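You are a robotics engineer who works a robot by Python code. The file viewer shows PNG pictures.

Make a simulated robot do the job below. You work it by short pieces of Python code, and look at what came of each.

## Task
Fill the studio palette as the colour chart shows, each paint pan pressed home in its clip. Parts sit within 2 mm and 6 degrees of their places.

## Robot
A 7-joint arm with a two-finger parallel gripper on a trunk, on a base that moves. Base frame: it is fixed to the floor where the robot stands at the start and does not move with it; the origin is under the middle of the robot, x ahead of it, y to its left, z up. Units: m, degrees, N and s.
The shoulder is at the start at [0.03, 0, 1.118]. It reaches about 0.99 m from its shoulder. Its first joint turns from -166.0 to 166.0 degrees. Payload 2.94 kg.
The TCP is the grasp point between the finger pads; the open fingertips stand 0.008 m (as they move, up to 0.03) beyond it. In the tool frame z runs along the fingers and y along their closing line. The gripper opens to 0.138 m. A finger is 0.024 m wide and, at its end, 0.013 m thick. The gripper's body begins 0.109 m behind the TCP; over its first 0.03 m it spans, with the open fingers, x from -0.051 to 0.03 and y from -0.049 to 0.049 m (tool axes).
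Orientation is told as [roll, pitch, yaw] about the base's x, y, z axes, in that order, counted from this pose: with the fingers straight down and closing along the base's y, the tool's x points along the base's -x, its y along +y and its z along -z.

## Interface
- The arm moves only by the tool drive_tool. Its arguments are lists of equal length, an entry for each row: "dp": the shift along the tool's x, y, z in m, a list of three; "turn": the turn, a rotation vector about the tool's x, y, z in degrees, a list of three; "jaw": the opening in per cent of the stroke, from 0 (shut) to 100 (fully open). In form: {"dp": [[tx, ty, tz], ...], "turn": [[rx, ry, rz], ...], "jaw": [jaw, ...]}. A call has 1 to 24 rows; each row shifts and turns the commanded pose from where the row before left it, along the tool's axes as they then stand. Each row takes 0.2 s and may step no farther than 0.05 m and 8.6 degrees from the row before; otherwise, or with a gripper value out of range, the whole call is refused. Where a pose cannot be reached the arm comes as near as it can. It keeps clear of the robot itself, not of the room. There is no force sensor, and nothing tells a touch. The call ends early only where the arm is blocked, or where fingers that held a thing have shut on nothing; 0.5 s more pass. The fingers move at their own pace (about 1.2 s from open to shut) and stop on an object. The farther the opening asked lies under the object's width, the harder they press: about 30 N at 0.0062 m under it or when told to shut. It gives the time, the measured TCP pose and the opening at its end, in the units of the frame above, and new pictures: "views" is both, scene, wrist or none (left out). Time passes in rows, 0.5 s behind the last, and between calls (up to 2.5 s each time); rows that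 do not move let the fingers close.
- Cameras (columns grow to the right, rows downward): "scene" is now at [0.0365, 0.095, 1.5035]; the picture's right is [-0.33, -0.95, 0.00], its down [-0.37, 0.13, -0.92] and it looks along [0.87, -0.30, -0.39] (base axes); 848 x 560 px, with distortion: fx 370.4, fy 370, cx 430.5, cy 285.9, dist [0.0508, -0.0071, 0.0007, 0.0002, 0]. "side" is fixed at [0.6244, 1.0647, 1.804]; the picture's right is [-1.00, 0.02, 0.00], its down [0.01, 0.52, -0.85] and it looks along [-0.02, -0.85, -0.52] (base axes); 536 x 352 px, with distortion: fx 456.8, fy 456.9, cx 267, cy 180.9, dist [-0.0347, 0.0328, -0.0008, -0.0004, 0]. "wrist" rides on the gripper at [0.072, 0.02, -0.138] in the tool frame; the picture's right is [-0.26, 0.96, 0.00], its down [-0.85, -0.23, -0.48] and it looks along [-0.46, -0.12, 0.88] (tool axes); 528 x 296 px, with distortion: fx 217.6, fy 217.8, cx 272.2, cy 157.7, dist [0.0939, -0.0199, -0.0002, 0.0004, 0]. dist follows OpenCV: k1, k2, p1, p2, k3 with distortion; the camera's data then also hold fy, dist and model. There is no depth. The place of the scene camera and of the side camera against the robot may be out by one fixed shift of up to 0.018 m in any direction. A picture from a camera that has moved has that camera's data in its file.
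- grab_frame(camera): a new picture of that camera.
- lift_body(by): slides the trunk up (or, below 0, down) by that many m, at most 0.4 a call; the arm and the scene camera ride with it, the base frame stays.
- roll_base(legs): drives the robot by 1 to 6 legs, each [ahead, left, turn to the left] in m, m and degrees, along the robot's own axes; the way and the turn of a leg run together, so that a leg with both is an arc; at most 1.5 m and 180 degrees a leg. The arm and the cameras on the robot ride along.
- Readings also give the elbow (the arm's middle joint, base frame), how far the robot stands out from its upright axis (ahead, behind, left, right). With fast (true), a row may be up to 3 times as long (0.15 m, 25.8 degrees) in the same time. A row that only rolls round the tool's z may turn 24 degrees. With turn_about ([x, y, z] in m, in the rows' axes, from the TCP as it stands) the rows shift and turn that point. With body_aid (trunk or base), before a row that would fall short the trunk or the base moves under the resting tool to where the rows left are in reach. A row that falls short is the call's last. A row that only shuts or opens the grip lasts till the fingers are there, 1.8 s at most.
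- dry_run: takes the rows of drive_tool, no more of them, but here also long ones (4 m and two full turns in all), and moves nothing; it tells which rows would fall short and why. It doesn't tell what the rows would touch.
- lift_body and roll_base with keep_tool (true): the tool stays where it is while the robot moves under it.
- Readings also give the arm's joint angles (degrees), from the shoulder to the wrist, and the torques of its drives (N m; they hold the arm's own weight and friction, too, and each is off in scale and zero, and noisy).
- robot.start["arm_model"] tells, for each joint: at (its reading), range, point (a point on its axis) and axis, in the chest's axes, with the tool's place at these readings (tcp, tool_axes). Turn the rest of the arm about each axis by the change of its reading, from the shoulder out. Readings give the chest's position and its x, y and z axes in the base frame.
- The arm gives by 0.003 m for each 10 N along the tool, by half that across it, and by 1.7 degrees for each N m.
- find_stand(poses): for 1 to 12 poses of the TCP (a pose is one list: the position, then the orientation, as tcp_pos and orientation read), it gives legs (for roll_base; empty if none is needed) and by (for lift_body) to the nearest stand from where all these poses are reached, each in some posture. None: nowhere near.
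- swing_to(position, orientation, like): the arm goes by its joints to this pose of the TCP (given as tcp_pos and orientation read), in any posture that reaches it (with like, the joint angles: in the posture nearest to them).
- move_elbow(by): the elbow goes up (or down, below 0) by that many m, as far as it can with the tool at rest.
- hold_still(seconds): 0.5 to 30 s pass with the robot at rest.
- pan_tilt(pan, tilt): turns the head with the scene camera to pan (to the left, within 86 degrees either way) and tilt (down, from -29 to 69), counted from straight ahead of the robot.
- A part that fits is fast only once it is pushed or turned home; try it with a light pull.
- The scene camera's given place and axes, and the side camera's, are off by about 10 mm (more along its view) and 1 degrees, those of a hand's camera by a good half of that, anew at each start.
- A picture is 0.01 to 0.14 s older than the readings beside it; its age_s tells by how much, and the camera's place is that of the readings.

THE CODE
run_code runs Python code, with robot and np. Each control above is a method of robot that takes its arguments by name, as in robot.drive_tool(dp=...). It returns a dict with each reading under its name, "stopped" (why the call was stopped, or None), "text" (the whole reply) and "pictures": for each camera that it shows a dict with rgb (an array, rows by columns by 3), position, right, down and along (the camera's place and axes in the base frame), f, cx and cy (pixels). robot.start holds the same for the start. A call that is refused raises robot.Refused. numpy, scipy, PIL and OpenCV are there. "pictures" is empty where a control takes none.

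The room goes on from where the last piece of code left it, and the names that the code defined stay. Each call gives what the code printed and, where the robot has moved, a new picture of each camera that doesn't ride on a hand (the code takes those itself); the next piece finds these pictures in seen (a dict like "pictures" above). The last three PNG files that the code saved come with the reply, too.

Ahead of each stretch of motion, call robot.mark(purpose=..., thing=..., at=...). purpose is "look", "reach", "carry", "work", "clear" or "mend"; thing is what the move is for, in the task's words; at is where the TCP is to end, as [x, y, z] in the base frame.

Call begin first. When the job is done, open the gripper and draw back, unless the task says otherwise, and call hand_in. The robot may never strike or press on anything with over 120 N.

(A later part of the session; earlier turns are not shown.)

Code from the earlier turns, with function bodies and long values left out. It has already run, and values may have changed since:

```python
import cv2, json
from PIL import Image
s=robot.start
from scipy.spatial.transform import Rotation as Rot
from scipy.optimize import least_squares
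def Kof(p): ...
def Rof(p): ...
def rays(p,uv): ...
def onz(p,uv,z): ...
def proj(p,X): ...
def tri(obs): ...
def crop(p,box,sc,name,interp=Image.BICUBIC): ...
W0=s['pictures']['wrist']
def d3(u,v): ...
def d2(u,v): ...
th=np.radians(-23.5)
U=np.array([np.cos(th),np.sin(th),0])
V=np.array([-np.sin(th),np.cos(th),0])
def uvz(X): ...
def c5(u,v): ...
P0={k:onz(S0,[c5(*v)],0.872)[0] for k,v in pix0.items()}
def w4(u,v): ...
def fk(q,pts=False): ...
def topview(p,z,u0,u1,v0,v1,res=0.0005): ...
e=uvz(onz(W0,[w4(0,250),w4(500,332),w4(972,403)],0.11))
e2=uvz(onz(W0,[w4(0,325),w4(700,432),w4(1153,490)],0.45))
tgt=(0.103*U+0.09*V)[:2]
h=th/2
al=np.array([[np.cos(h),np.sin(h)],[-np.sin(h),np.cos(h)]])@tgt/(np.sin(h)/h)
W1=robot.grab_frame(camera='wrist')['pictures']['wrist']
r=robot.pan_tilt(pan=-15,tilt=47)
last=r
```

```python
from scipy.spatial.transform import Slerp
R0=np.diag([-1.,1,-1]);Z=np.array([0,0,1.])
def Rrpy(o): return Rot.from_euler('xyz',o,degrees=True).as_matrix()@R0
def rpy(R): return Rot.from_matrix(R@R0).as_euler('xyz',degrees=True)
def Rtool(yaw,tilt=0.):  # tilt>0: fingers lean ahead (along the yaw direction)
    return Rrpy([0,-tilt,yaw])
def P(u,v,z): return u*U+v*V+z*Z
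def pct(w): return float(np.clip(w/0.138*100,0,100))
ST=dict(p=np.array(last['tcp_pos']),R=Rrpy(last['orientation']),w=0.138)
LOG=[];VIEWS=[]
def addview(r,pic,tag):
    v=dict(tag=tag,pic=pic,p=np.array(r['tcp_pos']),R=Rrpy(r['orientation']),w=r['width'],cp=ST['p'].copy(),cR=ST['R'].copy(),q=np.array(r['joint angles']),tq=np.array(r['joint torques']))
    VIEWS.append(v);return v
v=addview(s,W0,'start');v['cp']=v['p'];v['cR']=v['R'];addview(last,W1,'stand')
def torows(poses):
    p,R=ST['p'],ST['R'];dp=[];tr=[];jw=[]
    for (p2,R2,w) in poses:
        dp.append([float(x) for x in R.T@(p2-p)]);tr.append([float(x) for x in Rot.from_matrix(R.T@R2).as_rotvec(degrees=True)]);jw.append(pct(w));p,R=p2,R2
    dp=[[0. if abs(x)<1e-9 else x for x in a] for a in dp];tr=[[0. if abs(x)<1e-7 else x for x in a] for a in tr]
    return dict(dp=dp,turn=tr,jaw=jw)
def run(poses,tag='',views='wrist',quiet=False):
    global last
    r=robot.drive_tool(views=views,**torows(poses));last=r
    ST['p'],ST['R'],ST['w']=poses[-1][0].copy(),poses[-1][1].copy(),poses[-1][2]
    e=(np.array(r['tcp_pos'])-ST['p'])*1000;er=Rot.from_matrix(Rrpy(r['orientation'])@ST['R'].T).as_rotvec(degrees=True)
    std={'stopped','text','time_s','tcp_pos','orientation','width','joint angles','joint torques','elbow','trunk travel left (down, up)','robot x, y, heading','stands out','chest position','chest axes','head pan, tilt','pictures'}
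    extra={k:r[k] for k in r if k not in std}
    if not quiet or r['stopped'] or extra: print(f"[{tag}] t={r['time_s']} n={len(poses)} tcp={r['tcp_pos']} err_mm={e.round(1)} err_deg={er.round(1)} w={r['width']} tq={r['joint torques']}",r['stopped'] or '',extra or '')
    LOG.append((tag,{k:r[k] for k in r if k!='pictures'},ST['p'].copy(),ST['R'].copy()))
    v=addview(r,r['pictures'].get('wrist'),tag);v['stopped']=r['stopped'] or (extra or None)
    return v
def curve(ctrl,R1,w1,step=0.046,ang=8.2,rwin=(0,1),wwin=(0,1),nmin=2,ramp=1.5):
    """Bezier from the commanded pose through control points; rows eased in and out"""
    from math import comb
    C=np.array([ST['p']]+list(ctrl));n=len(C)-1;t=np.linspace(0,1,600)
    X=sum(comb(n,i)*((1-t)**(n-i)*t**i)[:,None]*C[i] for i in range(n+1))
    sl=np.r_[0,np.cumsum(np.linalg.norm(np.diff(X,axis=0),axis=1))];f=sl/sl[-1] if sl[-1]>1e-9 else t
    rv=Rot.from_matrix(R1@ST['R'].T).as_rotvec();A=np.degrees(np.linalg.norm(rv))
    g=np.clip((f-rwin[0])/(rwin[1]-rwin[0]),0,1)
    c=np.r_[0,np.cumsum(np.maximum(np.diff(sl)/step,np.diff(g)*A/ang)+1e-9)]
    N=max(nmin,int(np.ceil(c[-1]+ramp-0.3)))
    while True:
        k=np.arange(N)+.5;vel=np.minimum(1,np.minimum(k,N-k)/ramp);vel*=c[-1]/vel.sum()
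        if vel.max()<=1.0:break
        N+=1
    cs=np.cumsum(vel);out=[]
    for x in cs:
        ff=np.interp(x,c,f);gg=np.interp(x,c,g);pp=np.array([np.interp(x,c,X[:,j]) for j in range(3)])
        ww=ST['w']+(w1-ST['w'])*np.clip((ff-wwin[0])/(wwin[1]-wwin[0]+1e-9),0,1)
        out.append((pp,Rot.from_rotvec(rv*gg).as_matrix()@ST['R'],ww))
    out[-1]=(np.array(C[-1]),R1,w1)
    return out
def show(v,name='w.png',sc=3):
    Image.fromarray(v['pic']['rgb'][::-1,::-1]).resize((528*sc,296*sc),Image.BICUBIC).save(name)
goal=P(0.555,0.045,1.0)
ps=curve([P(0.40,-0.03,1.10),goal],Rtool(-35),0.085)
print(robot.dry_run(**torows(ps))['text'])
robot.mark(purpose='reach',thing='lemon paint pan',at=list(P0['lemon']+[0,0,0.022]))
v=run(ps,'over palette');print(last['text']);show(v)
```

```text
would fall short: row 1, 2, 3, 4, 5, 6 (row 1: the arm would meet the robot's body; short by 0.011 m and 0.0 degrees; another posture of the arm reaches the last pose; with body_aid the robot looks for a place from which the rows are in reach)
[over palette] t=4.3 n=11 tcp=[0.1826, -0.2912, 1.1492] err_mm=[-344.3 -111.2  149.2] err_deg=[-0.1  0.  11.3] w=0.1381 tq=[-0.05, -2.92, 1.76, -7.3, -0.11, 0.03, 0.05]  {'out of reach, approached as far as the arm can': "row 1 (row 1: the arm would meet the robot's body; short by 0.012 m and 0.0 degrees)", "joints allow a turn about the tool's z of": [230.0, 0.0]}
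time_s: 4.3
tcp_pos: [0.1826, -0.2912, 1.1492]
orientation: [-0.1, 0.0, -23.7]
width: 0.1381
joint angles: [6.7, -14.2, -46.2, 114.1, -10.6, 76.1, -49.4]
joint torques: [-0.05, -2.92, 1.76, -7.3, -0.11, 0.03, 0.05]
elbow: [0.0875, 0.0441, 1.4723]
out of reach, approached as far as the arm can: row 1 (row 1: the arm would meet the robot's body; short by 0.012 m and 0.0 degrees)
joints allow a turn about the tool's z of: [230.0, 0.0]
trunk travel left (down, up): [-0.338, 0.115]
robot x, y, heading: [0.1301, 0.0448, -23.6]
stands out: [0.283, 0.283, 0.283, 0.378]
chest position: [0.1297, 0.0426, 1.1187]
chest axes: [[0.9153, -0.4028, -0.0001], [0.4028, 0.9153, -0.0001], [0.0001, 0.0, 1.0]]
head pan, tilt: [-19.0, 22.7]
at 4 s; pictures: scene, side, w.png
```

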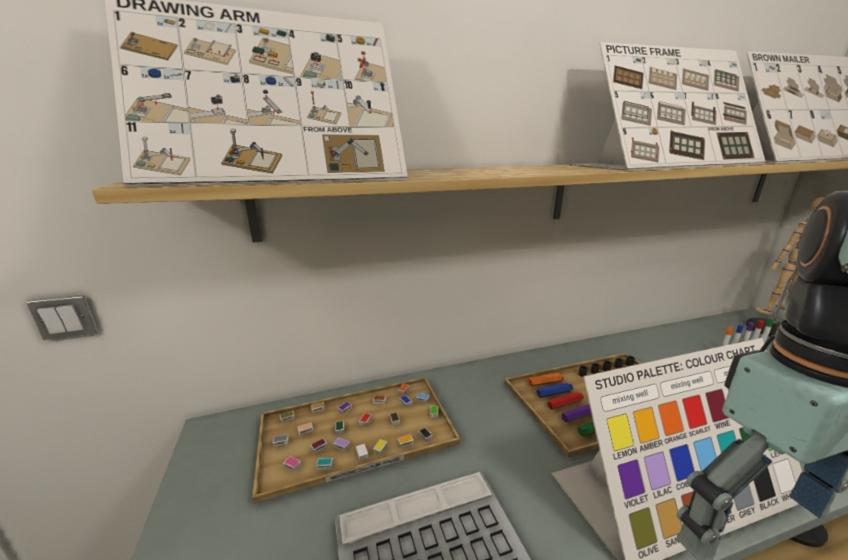

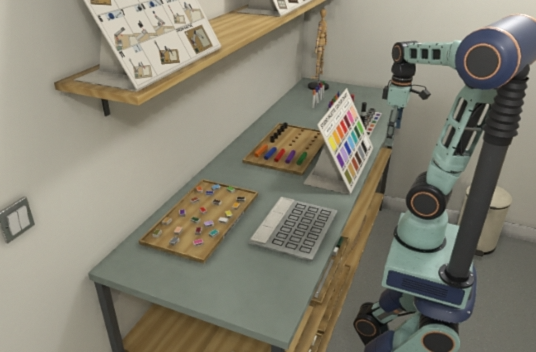

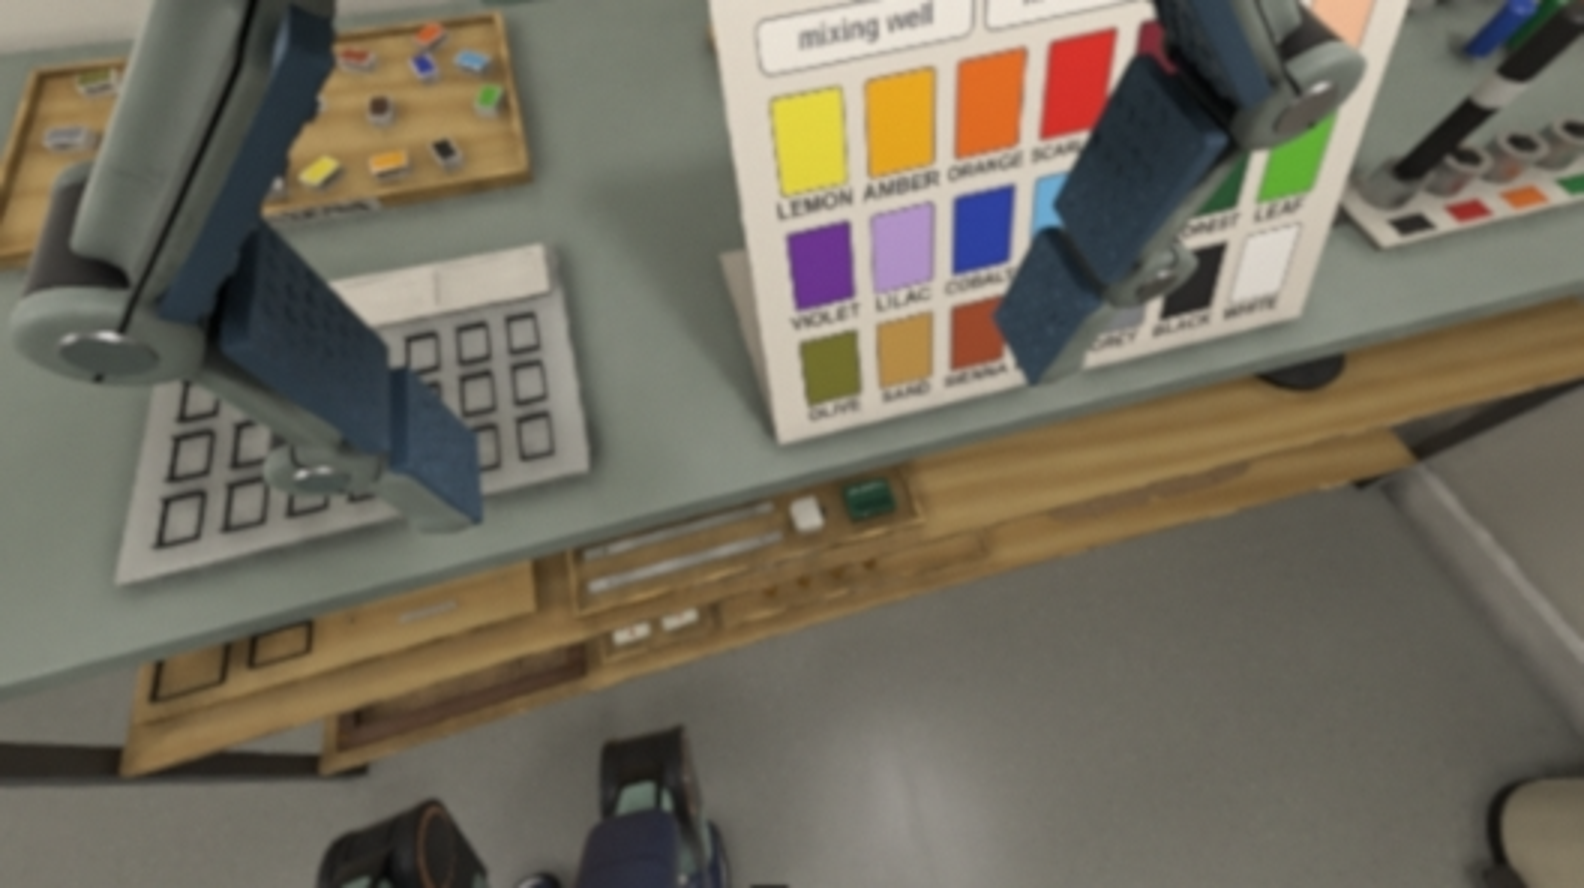

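```python
def resync():
    ST['p']=np.array(last['tcp_pos']);ST['R']=Rrpy(last['orientation'])
resync();ST['w']=0.138;VIEWS[-1]['cp']=ST['p'].copy();VIEWS[-1]['cR']=ST['R'].copy()
print(uvz(ST['p']))
for c in [(0.42,-0.19,1.15),(0.42,-0.15,1.13),(0.42,-0.10,1.12),(0.40,-0.19,1.10),(0.36,-0.19,1.08),(0.36,-0.22,1.15),(0.33,-0.15,1.05)]:
    ps=curve([P(*c),P(0.42,0.0,1.06),goal],Rtool(-35),0.085)
    d=robot.dry_run(**torows(ps));print(c,len(ps),d['text'])
print([k for k in d])
```

```text
[[ 0.2836 -0.1942  1.1492]]
(0.42, -0.19, 1.15) 11 every row is in reach
(0.42, -0.15, 1.13) 11 every row is in reach
(0.42, -0.1, 1.12) 10 every row is in reach
(0.4, -0.19, 1.1) 11 every row is in reach
(0.36, -0.19, 1.08) 11 every row is in reach
(0.36, -0.22, 1.15) 11 every row is in reach
(0.33, -0.15, 1.05) 11 every row is in reach
['stopped', 'text', 'every row is in reach', 'pictures']
at 4 s; pictures: scene, side
```

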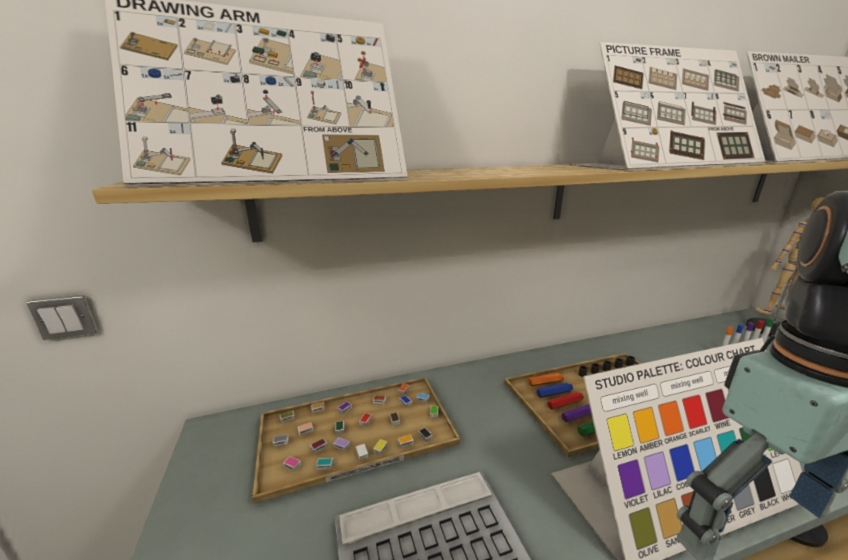

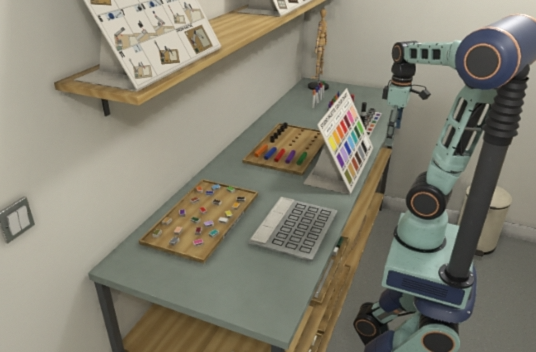

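```python
def go(poses,tag='',**k):
    d=robot.dry_run(**torows(poses))
    if 'every row is in reach' not in d['text']: raise RuntimeError(d['text'])
    v=run(poses,tag,**k)
    if v['stopped']: raise RuntimeError('stopped: '+str(v['stopped']))
    return v
ps=curve([P(0.42,-0.10,1.12),P(0.42,0.0,1.06),goal],Rtool(-35),0.085)
robot.mark(purpose='reach',thing='lemon paint pan',at=list(P0['lemon']+[0,0,0.022]))
v=go(ps,'over palette');print(last['text']);show(v)
```

```text
[over palette] t=6.8 n=10 tcp=[0.5251, -0.1798, 1.0022] err_mm=[-1.8  0.2  2.2] err_deg=[ 0.3  0.2 -0. ] w=0.085 tq=[0.31, -12.54, -0.41, -6.02, -0.01, -0.07, 0.04]  {"joints allow a turn about the tool's z of": [220.0, -180.0]}
Traceback (most recent call last):
  File "code11", line 10, in <module>
    v=go(ps,'over palette');print(last['text']);show(v)
  File "code11", line 6, in go
    if v['stopped']: raise RuntimeError('stopped: '+str(v['stopped']))
                     ^^^^^^^^^^^^^^^^^^^^^^^^^^^^^^^^^^^^^^^^^^^^^^^^^
RuntimeError: stopped: {"joints allow a turn about the tool's z of": [220.0, -180.0]}
at 7 s; pictures: scene, side
```

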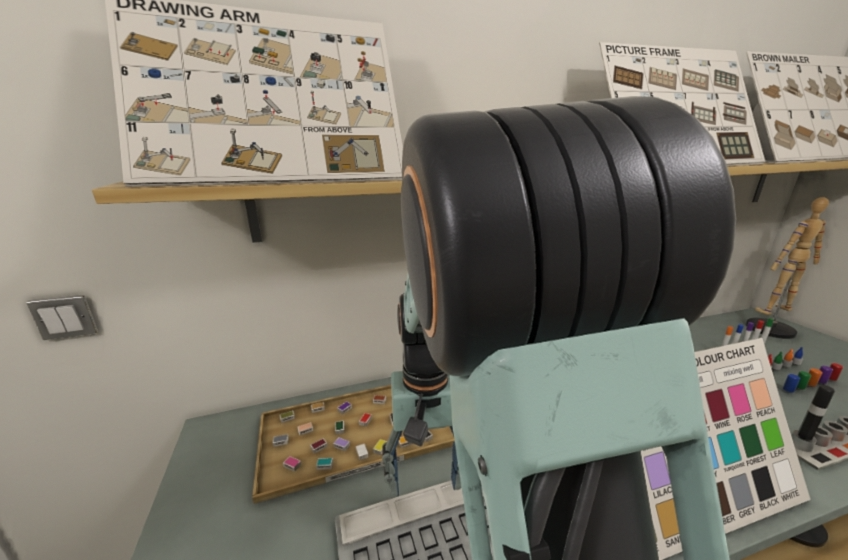

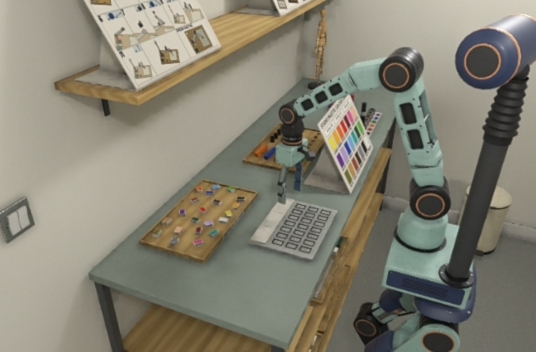

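```python
STD={'stopped','text','time_s','tcp_pos','orientation','width','joint angles','joint torques','elbow','trunk travel left (down, up)','robot x, y, heading','stands out','chest position','chest axes','head pan, tilt','pictures',"joints allow a turn about the tool's z of"}
def run(poses,tag='',views='wrist',quiet=False):
    global last
    r=robot.drive_tool(views=views,**torows(poses));last=r
    ST['p'],ST['R'],ST['w']=poses[-1][0].copy(),poses[-1][1].copy(),poses[-1][2]
    e=(np.array(r['tcp_pos'])-ST['p'])*1000;er=Rot.from_matrix(Rrpy(r['orientation'])@ST['R'].T).as_rotvec(degrees=True)
    extra={k:r[k] for k in r if k not in STD}
    if not quiet or r['stopped'] or extra: print(f"[{tag}] t={r['time_s']} n={len(poses)} tcp={r['tcp_pos']} err_mm={e.round(1)} err_deg={er.round(1)} w={r['width']} tq={r['joint torques']}",r['stopped'] or '',extra or '')
    LOG.append((tag,{k:r[k] for k in r if k!='pictures'},ST['p'].copy(),ST['R'].copy()))
    v=addview(r,r['pictures'].get('wrist'),tag);v['stopped']=r['stopped'] or (extra or None)
    return v
v=VIEWS[-1];print(last['text']);show(v)
for v in VIEWS:
    p=v['pic'];print(v['R'].T@(p['position']-v['p']),Rot.from_matrix(v['R'].T@Rof(p)).as_rotvec(degrees=True))
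g=[robot.grab_frame(camera='wrist')['pictures']['wrist'] for i in range(3)]
for x in g: print(x['position'],x['along'],np.abs(x['rgb'].astype(int)-g[0]['rgb']).mean(),np.abs(x['rgb'].astype(int)-p['rgb']).mean())
print(p['position'],p['along'])
def fkb(r):
    p,R=fk(r['joint angles']);A=np.array(r['chest axes']).T
    return A@p+r['chest position'],A@R
print(fkb(last)[0],rpy(fkb(last)[1]))
```

```text
time_s: 6.8
tcp_pos: [0.5251, -0.1798, 1.0022]
orientation: [0.1, 0.3, -35.0]
width: 0.085
joint angles: [-8.7, 15.5, -17.0, 112.2, 5.8, 53.2, 0.0]
joint torques: [0.31, -12.54, -0.41, -6.02, -0.01, -0.07, 0.04]
elbow: [0.2777, -0.0128, 1.4558]
joints allow a turn about the tool's z of: [220.0, -180.0]
trunk travel left (down, up): [-0.338, 0.115]
robot x, y, heading: [0.1301, 0.0448, -23.6]
stands out: [0.506, 0.283, 0.283, 0.283]
chest position: [0.1296, 0.0426, 1.1187]
chest axes: [[0.9153, -0.4028, 0.0], [0.4028, 0.9153, 0.0], [-0.0001, 0.0, 1.0]]
head pan, tilt: [-19.0, 22.7]
[ 0.0727  0.0194 -0.1404] [-19.7808 -26.0536 102.8945]
[ 0.0727  0.0199 -0.1391] [-19.8307 -26.0047 102.7689]
[ 0.0724  0.0168 -0.1394] [-19.8951 -25.8556 102.8104]
[ 0.0721  0.019  -0.1378] [-19.948  -26.036  102.7643]
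[ 0.4774 -0.1235  1.1404] [ 0.3025 -0.3619 -0.8818] 0.0 0.8220464782964783
[ 0.4774 -0.1235  1.1404] [ 0.3025 -0.3619 -0.8818] 5.3881466693966695 5.156301187551188
[ 0.4774 -0.1235  1.1404] [ 0.3025 -0.3619 -0.8818] 12.219496485121486 11.987668065793066
[ 0.4774 -0.1235  1.1404] [ 0.3025 -0.3619 -0.8818]
[ 0.5261 -0.1802  1.0018] [  0.1551   0.1148 -34.9679]
at 7 s; pictures: w.png
```

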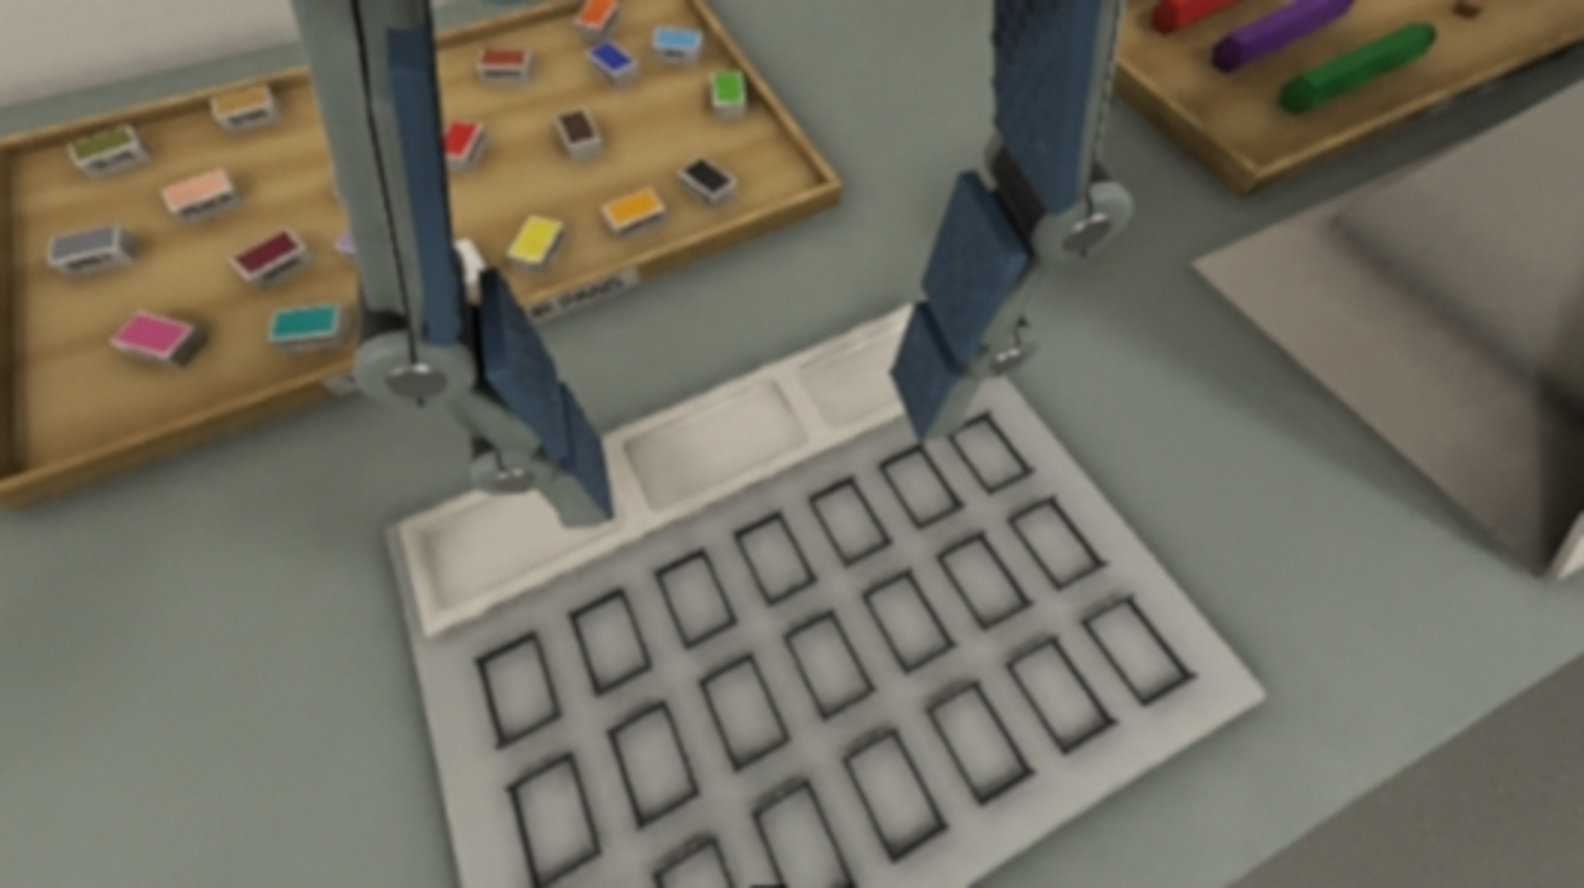

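```python
def f3(u,v,sc=3): return (527-((u+.5)/sc-.5),295-((v+.5)/sc-.5))
W3=VIEWS[3]['pic']
T={}
T['lemon']=tri([(W0,w4(754,1071)),(W1,f3(319,171)),(W3,f3(536,237))])
T['amber']=tri([(W0,w4(679,1063)),(W1,f3(388,161)),(W3,f3(633,207))])
T['black']=tri([(W0,w4(616,1058)),(W1,f3(443,149)),(W3,f3(707,175))])
T['cobalt']=tri([(W0,w4(597,1165)),(W1,f3(422,65)),(W3,f3(610,56))])
for k,x in T.items(): print(k,x,uvz(x[0]),P0[k])
X=T['lemon'][0]
assert abs(X[2]-0.87)<0.012
tgt=np.array([X[0],X[1],0.95])
ps=curve([tgt+[0,0,0.05]-0.04*U,tgt],Rtool(-71),0.036)
robot.mark(purpose='reach',thing='lemon paint pan',at=[X[0],X[1],0.893])
v=go(ps,'pre lemon');show(v)
```

```text
lemon (array([ 0.737 , -0.2387,  0.8632]), [0.0015350559150511113, 0.002183580333818234, 0.002634940952694234]) [[0.7711 0.075  0.8632]] [ 0.7195 -0.2289  0.872 ]
amber (array([ 0.714 , -0.2899,  0.8633]), [0.0013679225540287002, 0.002084215924534621, 0.0014338842695234024]) [[0.7704 0.0189 0.8633]] [ 0.696 -0.28   0.872]
black (array([ 0.697 , -0.334 ,  0.8649]), [0.0018139683491106015, 0.0018927676099925893, 0.0019683470854790714]) [[ 0.7723 -0.0284  0.8649]] [ 0.6805 -0.3241  0.872 ]
cobalt (array([ 0.817 , -0.3736,  0.8634]), [0.0010029147063013281, 0.0020879548204734517, 0.0016606681936397834]) [[ 0.8982 -0.0168  0.8634]] [ 0.7974 -0.3622  0.872 ]
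[pre lemon] t=8.6 n=7 tcp=[0.7376, -0.2398, 0.9521] err_mm=[ 0.6 -1.1  2.1] err_deg=[ 0.2 -0.  -0. ] w=0.0357 tq=[-0.55, -21.35, -1.33, -7.12, -0.09, -0.01, 0.09]
at 9 s; pictures: scene, side, w.png
```

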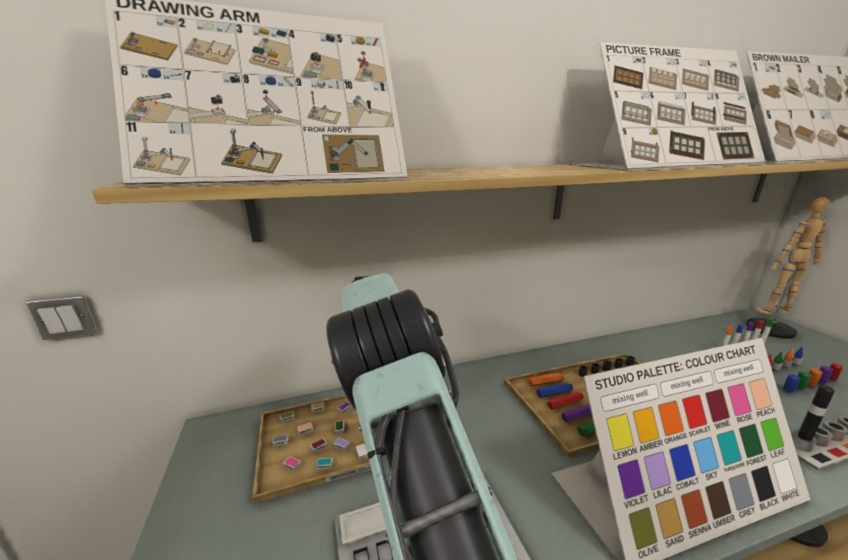

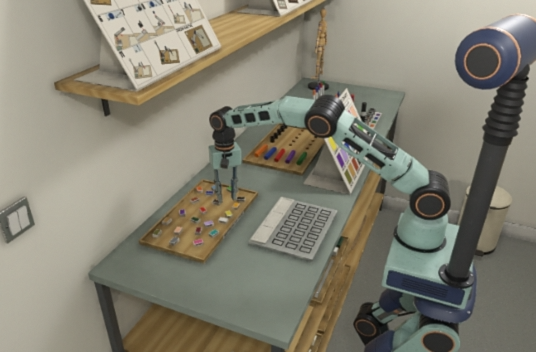

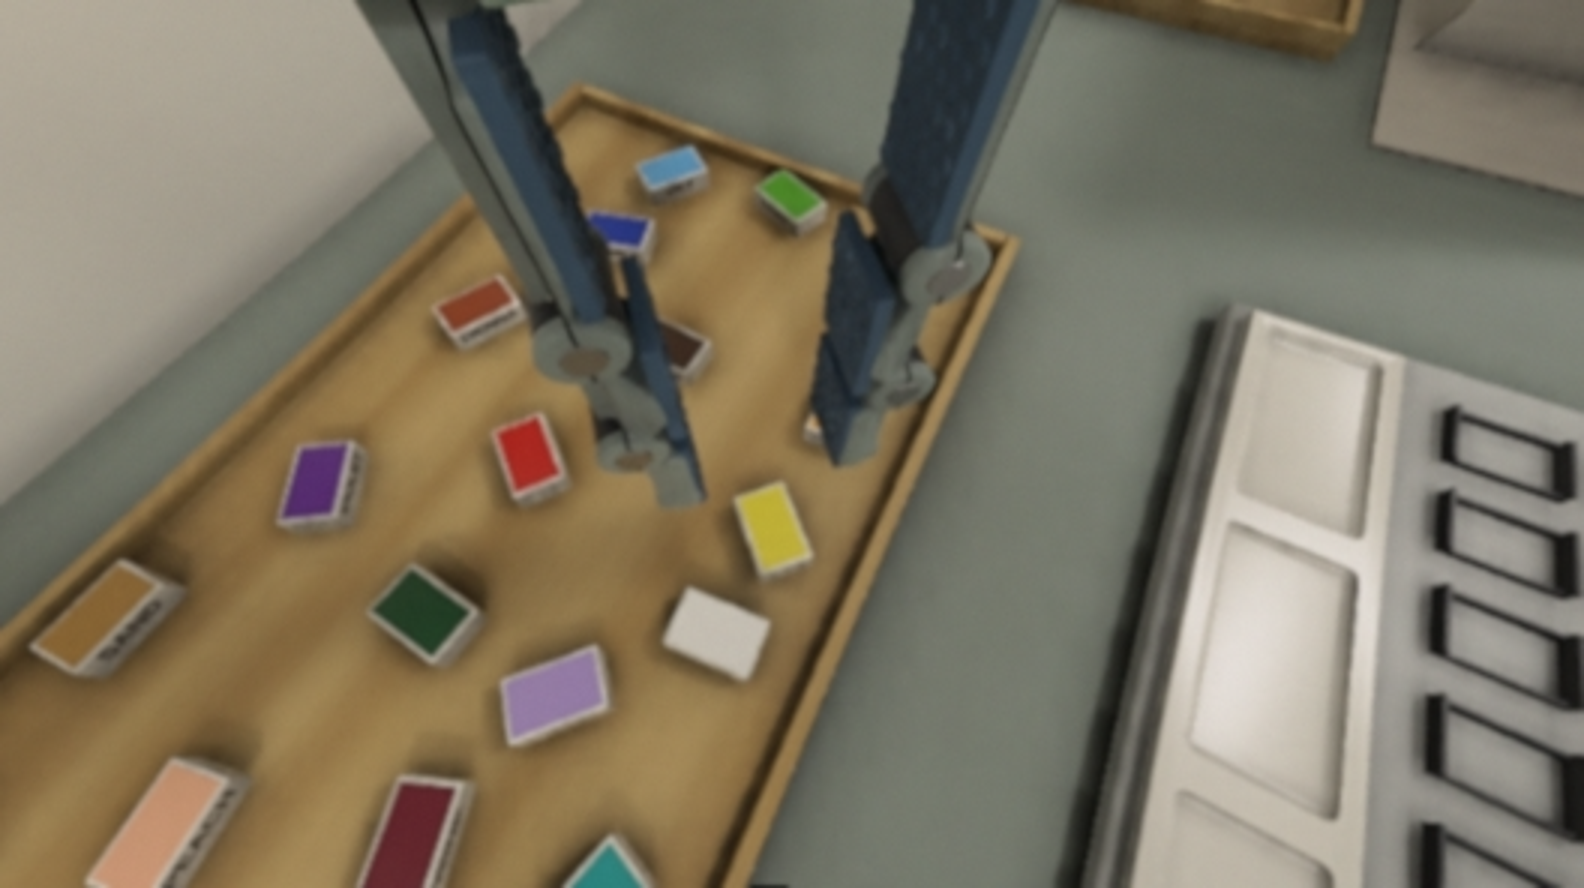

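```python
def avgpic(v,n=4):
    ims=[v['pic']['rgb'].astype(float)]+[robot.grab_frame(camera='wrist')['pictures']['wrist']['rgb'].astype(float) for i in range(n)]
    v['img']=np.mean(ims[1:],0);return v
def zoom(v,box,sc,name):   # box in 3x flipped coords
    im=v.get('img',v['pic']['rgb'])[::-1,::-1]
    crop(im,[b//3 for b in box],sc,name)
v=avgpic(VIEWS[-1])
zoom(v,(570,300,960,690),10,'a.png');zoom(v,(1290,360,1584,888),7,'b.png');zoom(v,(0,420,510,888),8,'c.png')
for v in VIEWS:
    p=v['pic'];print(v['R'].T@(p['position']-v['p']),v['cR'].T@(p['position']-v['cp']),Rot.from_matrix(v['R'].T@Rof(p)).as_rotvec(degrees=True),Rot.from_matrix(v['cR'].T@Rof(p)).as_rotvec(degrees=True))
print(last['text'],fkb(last)[0],rpy(fkb(last)[1]))
```

```text
[ 0.0727  0.0194 -0.1404] [ 0.0727  0.0194 -0.1404] [-19.7808 -26.0536 102.8945] [-19.7808 -26.0536 102.8945]
[ 0.0727  0.0199 -0.1391] [ 0.0727  0.0199 -0.1391] [-19.8307 -26.0047 102.7689] [-19.8307 -26.0047 102.7689]
[ 0.0724  0.0168 -0.1394] [ 0.0724  0.0168 -0.1394] [-19.8951 -25.8556 102.8104] [-19.8951 -25.8556 102.8104]
[ 0.0721  0.019  -0.1378] [ 0.073   0.0179 -0.1404] [-19.948  -26.036  102.7643] [-19.7443 -25.7366 102.8231]
[ 0.0713  0.0205 -0.139 ] [ 0.0696  0.0205 -0.1414] [-19.8737 -25.9541 102.7413] [-19.7612 -25.725  102.7898]
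time_s: 8.6
tcp_pos: [0.7376, -0.2398, 0.9521]
orientation: [0.1, 0.2, -71.0]
width: 0.0357
joint angles: [-8.1, 52.7, -19.2, 59.2, 16.4, 70.5, 37.8]
joint torques: [-0.55, -21.35, -1.33, -7.12, -0.09, -0.01, 0.09]
elbow: [0.4474, -0.0626, 1.3084]
joints allow a turn about the tool's z of: [150.0, -230.0]
trunk travel left (down, up): [-0.338, 0.115]
robot x, y, heading: [0.1301, 0.0448, -23.6]
stands out: [0.727, 0.283, 0.283, 0.283]
chest position: [0.1296, 0.0427, 1.1187]
chest axes: [[0.9153, -0.4028, 0.0], [0.4028, 0.9153, 0.0], [0.0, 0.0, 1.0]]
head pan, tilt: [-19.0, 22.7] [ 0.7397 -0.2397  0.9529] [  0.1671   0.2134 -70.999 ]
at 9 s; pictures: a.png, b.png, c.png
```

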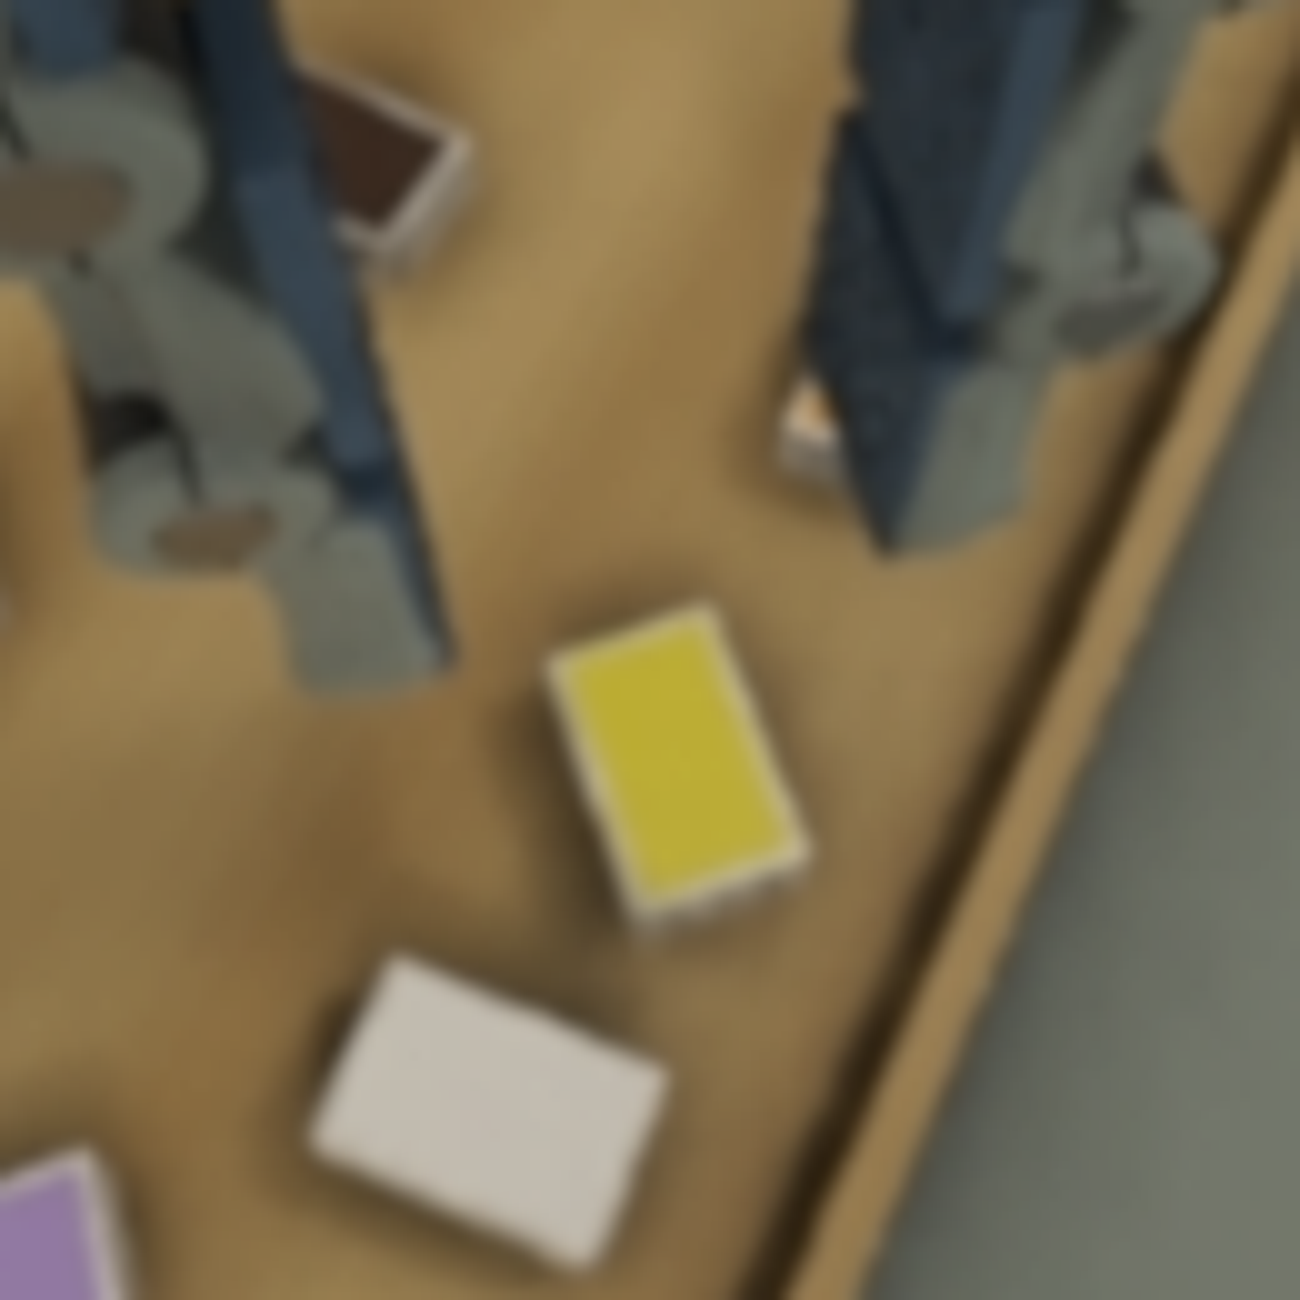

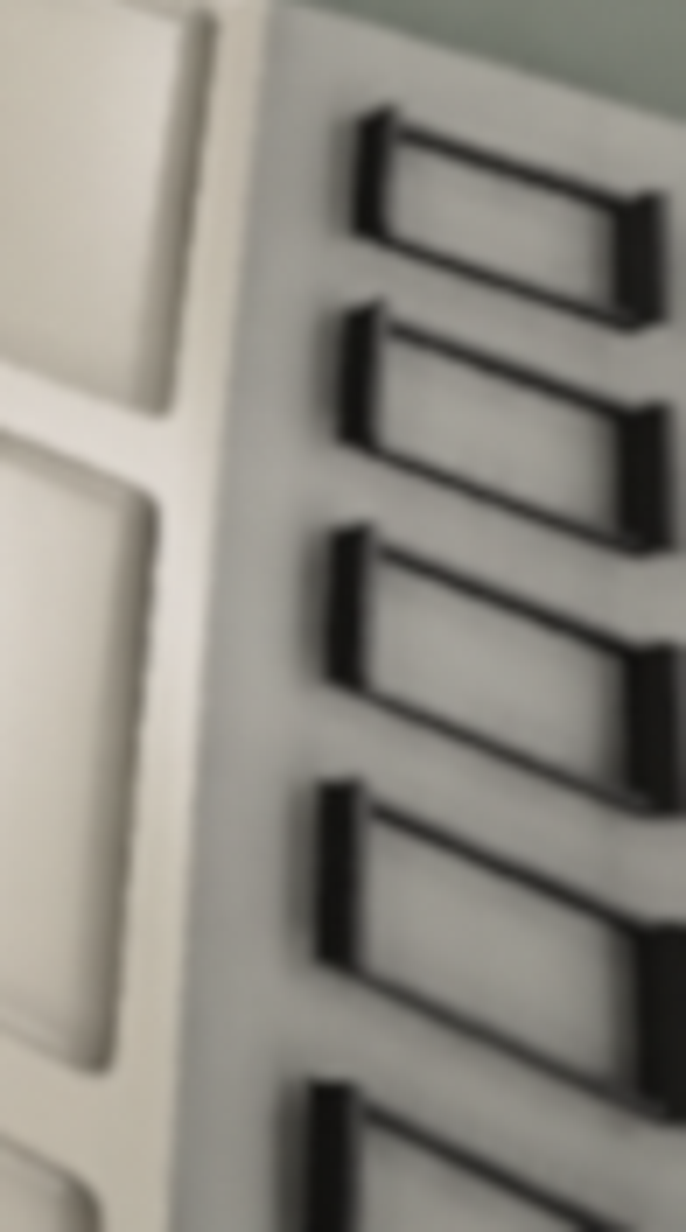

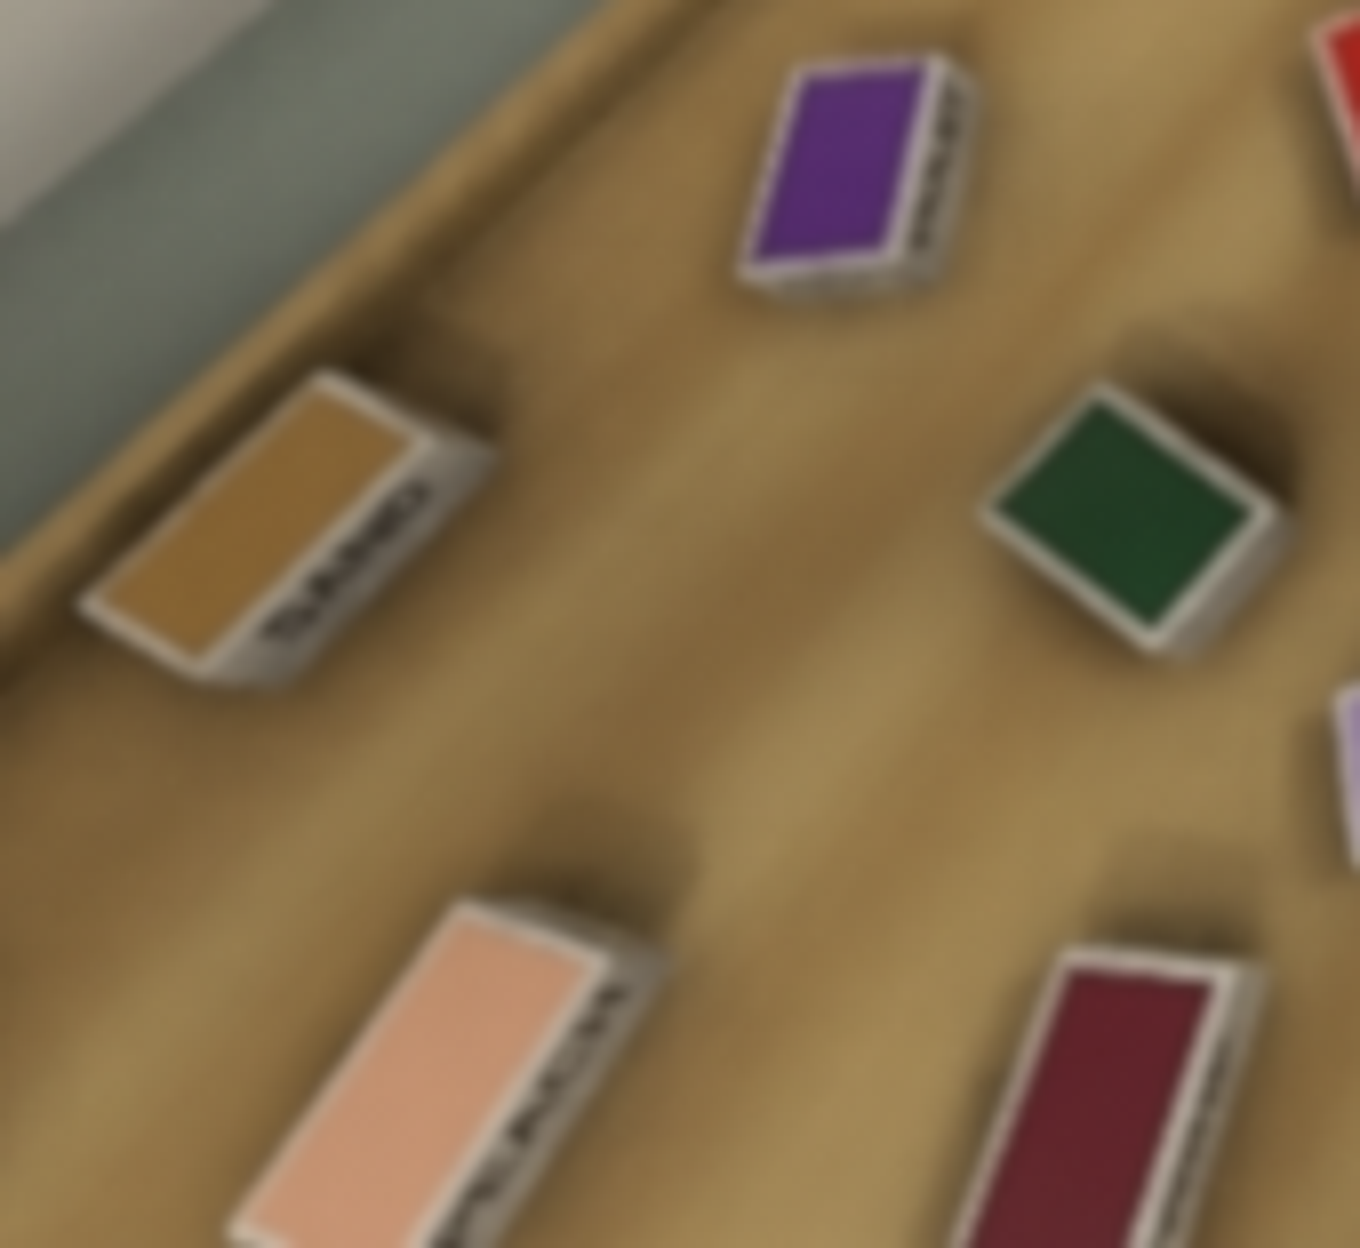

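```python
import time,os
from scipy.ndimage import gaussian_filter
print(os.cpu_count())
SS=2;KW=Kof(W0);DW=np.array(W0['dist']);FW=217.7
gx,gy=np.meshgrid((np.arange(528*SS)+.5)/SS-.5,(np.arange(296*SS)+.5)/SS-.5)
nn=cv2.undistortPointsIter(np.stack([gx,gy],-1).reshape(-1,1,2),KW,DW,None,None,(3,50,1e-9)).reshape(296*SS,528*SS,2)
NX,NY=nn[...,0].copy(),nn[...,1].copy()
HE=np.zeros(6)
def cam(v,he=None):
    he=HE if he is None else he
    R=Rof(v['pic']);return (v['pic']['position']+R@he[:3],R@Rot.from_rotvec(he[3:]).as_matrix())
def nproj(c,X):
    q=(np.asarray(X,float).reshape(-1,3)-c[0])@c[1];return q[:,:2]/q[:,2:]
def pproj(c,X):
    n=nproj(c,X);x,y=n.T;r2=np.minimum(x*x+y*y,3.5);k=1+DW[0]*r2+DW[1]*r2*r2
    return np.c_[KW[0,0]*(x*k+2*DW[2]*x*y+DW[3]*(r2+2*x*x))+KW[0,2],KW[1,1]*(y*k+DW[2]*(r2+2*y*y)+2*DW[3]*x*y)+KW[1,2]]
def cray(c,uv):
    n=cv2.undistortPointsIter(np.array(uv,float).reshape(-1,1,2),KW,DW,None,None,(3,50,1e-9)).reshape(-1,2)
    d=np.c_[n,np.ones(len(n))]@c[1].T;return d/np.linalg.norm(d,axis=1,keepdims=True)
def conz(c,uv,z):
    d=cray(c,uv);return c[0]+d*((z-c[0][2])/d[:,2])[:,None]
def img(v): return v.get('img',v['pic']['rgb']).astype(float)
class Patch:
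    def __init__(s,v,px,m=5):
        s.x0=int(max(0,np.floor(px[:,0].min()-m)));s.x1=int(min(528,np.ceil(px[:,0].max()+m)));s.y0=int(max(0,np.floor(px[:,1].min()-m)));s.y1=int(min(296,np.ceil(px[:,1].max()+m)))
        s.sl=(slice(s.y0,s.y1),slice(s.x0,s.x1))
        s.I=img(v)[s.sl];s.nx=NX[s.y0*SS:s.y1*SS,s.x0*SS:s.x1*SS]*FW*SS;s.ny=NY[s.y0*SS:s.y1*SS,s.x0*SS:s.x1*SS]*FW*SS
    def cov(s,poly):
        q=poly*FW*SS;e=np.roll(q,-1,0)-q
        sg=np.sign(np.sum(q[:,0]*e[:,1]-q[:,1]*e[:,0]));o=np.ones_like(s.nx)
        for a,b in zip(q,e):
            l=np.hypot(*b)+1e-9
            o-=np.clip(.5-sg*(b[0]*(s.ny-a[1])-b[1]*(s.nx-a[0]))/l,0,1)
        return np.maximum(o,0)
    def down(s,m,sig):
        m=cv2.GaussianBlur(m,(15,15),sig*SS,borderType=cv2.BORDER_REPLICATE)
        return .25*(m[::2,::2]+m[1::2,::2]+m[::2,1::2]+m[1::2,1::2])
SQ=np.array([[1,1,0],[-1,1,0],[-1,-1,0],[1,-1,0.]])
def Rz(a): return Rot.from_euler('z',a,degrees=True).as_matrix()
PD=dict(L=.030,W=.019,H=.012,t=.0015,dz=0.0,sig=0.9)
def panlayers(pa,c,X,R,D):
    top=X+(SQ*[D['L']/2,D['W']/2,0])@R.T;bot=top-R[:,2]*D['H']
    pt=X+(SQ*[D['L']/2-D['t'],D['W']/2-D['t'],0]+[0,0,D['dz']])@R.T
    mt=pa.cov(nproj(c,top));mp=pa.cov(nproj(c,pt));L=[mp,np.maximum(mt-mp,0)];ms=0*mt
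    for i in range(4):
        j=(i+1)%4;mid=(top[i]+top[j])/2
        if (mid-X)@(c[0]-mid)>0:
            m=pa.cov(nproj(c,[top[i],top[j],bot[j],bot[i]]));L.append(m);ms=ms+m
    L.append(np.clip(1-mt-ms,0,1))
    return [pa.down(m,D['sig']) for m in L]
def panweight(pa,c,X,R,D,occ=None,out=2.):
    top=X+(SQ*[D['L']/2,D['W']/2,0])@R.T
    m=pa.down(pa.cov(nproj(c,top)),0.3)>.5
    d=cv2.distanceTransform((~m).astype(np.uint8),cv2.DIST_L2,5)
    w=(d<=out).astype(float)
    if occ is not None: w*=~occ[pa.sl]
    return w>0
def panres(pa,w,c,X,R,D,ret=False):
    L=panlayers(pa,c,X,R,D);A=np.stack([m[w] for m in L],1);y=pa.I[w]
    n=A.shape[1];G=np.zeros((n,n))
    for i in range(2,n-1): G[i,i]=.7;G[i,1]=-.7*.65
    co=np.linalg.solve(A.T@A+G.T@G+1e-6*np.eye(n),A.T@y)
    if ret: return np.stack(L,-1)@co,co
    return (A@co-y).ravel()
def fitpan(v,X,yaw,D=None,c=None,occ=None,iters=2):
    D=D or PD;c=c or cam(v);X=np.array(X,float)
    for it in range(iters):
        R=Rz(yaw);pa=Patch(v,pproj(c,X+(SQ*[D['L']/2,D['W']/2,0])@R.T));w=panweight(pa,c,X,R,D,occ)
        o=least_squares(lambda a:panres(pa,w,c,X+[a[0]/1e3,a[1]/1e3,0],Rz(yaw+a[2]),D),np.zeros(3),x_scale=[1,1,4],loss='soft_l1',f_scale=8,max_nfev=25,xtol=1e-3,ftol=1e-5)
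        X=X+[o.x[0]/1e3,o.x[1]/1e3,0];yaw=yaw+o.x[2]
    return X,yaw,float(np.sqrt(np.mean(o.fun**2)))
YAW0=dict(olive=95,sand=90,violet=-55,sienna=60,orange=-35,cobalt=15,sky=55,grey=90,peach=-85,forest=-8,scarlet=-35,umber=0,leaf=-20,wine=-65,lilac=45,rose=42,turq=75,white=3,lemon=-48,amber=-85,black=20)
PX={4:dict(sky=(671,167),leaf=(790,195),sienna=(475,306),scarlet=(526,454),violet=(316,482),sand=(98,616),forest=(424,613),lilac=(553,695),white=(716,634),lemon=(773,528),peach=(160,824)),
3:dict(olive=(103,146),sand=(241,101),peach=(198,189),grey=(86,244),wine=(268,254),rose=(153,335),turq=(305,321),sienna=(503,58),cobalt=(610,56),sky=(677,39),leaf=(728,87),umber=(576,127),black=(707,175),amber=(633,207),lemon=(536,237)),
1:dict(orange=(427,34),cobalt=(422,65),sky=(470,60),leaf=(487,97),umber=(378,106),black=(443,149),amber=(388,161),lemon=(319,171))}
PX={i:{k:f3(*p) for k,p in d.items()} for i,d in PX.items()}
PX[0]={k:w4(*p) for k,p in dict(black=(616,1058),amber=(679,1063),lemon=(754,1071),white=(808,1079),turq=(913,1086),rose=(985,1114),lilac=(843,1116),wine=(898,1131),leaf=(542,1109),umber=(664,1125),scarlet=(741,1151),forest=(819,1156),sky=(541,1159)).items()}
OBS={}
t0=time.time()
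for i,d in PX.items():
    v=VIEWS[i]
    for k,px in d.items():
        X=conz(cam(v),[px],0.864)[0]
        X,y,e=fitpan(v,X,YAW0[k]-23.5)
        OBS[i,k]=dict(X=X,yaw=y,e=e,px=pproj(cam(v),X)[0]);print(i,k,X,round(y+23.5,1),round(e,1))
print(time.time()-t0)
```

```text
2
4 sky [ 0.7971 -0.4194  0.864 ] 51.5 9.2
4 leaf [ 0.7386 -0.4056  0.864 ] -19.4 8.4
4 sienna [ 0.8687 -0.3319  0.864 ] 64.2 7.6
4 scarlet [ 0.8309 -0.2646  0.864 ] -36.5 6.0
4 violet [ 0.9025 -0.2493  0.864 ] -56.9 6.3
4 sand [ 0.9499 -0.2005  0.864 ] 90.3 6.0
4 forest [ 0.851  -0.2059  0.864 ] -5.6 5.7
4 lilac [ 0.8023 -0.1835  0.864 ] 46.6 5.0
4 white [ 0.7529 -0.2048  0.864 ] 5.1 4.1
4 lemon [ 0.7364 -0.2416  0.864 ] -42.5 5.2
4 peach [ 0.9018 -0.1455  0.864 ] -81.1 5.5
3 olive [ 0.9688 -0.1297  0.864 ] 96.4 10.2
3 sand [ 0.9481 -0.1992  0.864 ] 90.9 10.4
3 peach [ 0.8995 -0.1446  0.864 ] -81.7 5.9
3 grey [ 0.9058 -0.0895  0.864 ] 85.3 7.5
3 wine [ 0.8345 -0.1432  0.864 ] -70.4 6.3
3 rose [ 0.8268 -0.0812  0.864 ] 46.7 7.4
3 turq [ 0.7819 -0.1299  0.864 ] 72.9 4.8
3 sienna [ 0.8696 -0.3289  0.864 ] 65.0 6.5
3 cobalt [ 0.8187 -0.375   0.864 ] 17.7 8.3
3 sky [ 0.7989 -0.4159  0.864 ] 52.3 7.5
3 leaf [ 0.7423 -0.4024  0.864 ] -17.6 11.4
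3 umber [ 0.7874 -0.3156  0.864 ] -1.4 7.1
3 black [ 0.7    -0.3364  0.864 ] 19.0 6.0
3 amber [ 0.7154 -0.2907  0.864 ] -86.1 6.9
3 lemon [ 0.7393 -0.2395  0.864 ] -42.8 5.4
1 orange [ 0.8523 -0.3988  0.864 ] -47.1 10.6
1 cobalt [ 0.8133 -0.3733  0.864 ] 21.4 7.6
1 sky [ 0.7919 -0.4137  0.864 ] 56.9 6.8
1 leaf [ 0.7376 -0.4001  0.864 ] -20.9 7.6
1 umber [ 0.7814 -0.3139  0.864 ] -4.3 5.5
1 black [ 0.6955 -0.3345  0.864 ] 22.4 7.6
1 amber [ 0.7097 -0.2893  0.864 ] -82.7 7.9
1 lemon [ 0.7332 -0.2388  0.864 ] -43.1 6.5
0 black [ 0.6997 -0.3328  0.864 ] 18.6 8.1
0 amber [ 0.7126 -0.2874  0.864 ] -87.2 7.7
0 lemon [ 0.7369 -0.2372  0.864 ] -43.4 7.1
0 white [ 0.7526 -0.201   0.864 ] 3.8 5.2
0 turq [ 0.7778 -0.1285  0.864 ] 75.9 6.6
0 rose [ 0.8236 -0.0802  0.864 ] 41.6 5.9
0 lilac [ 0.8003 -0.1801  0.864 ] 47.6 4.2
0 wine [ 0.8305 -0.1417  0.864 ] -69.6 6.0
0 leaf [ 0.7408 -0.3987  0.864 ] -23.4 5.7
0 umber [ 0.7854 -0.3129  0.864 ] -11.2 5.9
0 scarlet [ 0.8296 -0.2602  0.864 ] -39.3 4.3
0 forest [ 0.8479 -0.2023  0.864 ] -4.0 7.1
0 sky [ 0.7972 -0.4136  0.864 ] 59.6 6.1
3.677938461303711
at 9 s; pictures: none, as the robot has not moved
```

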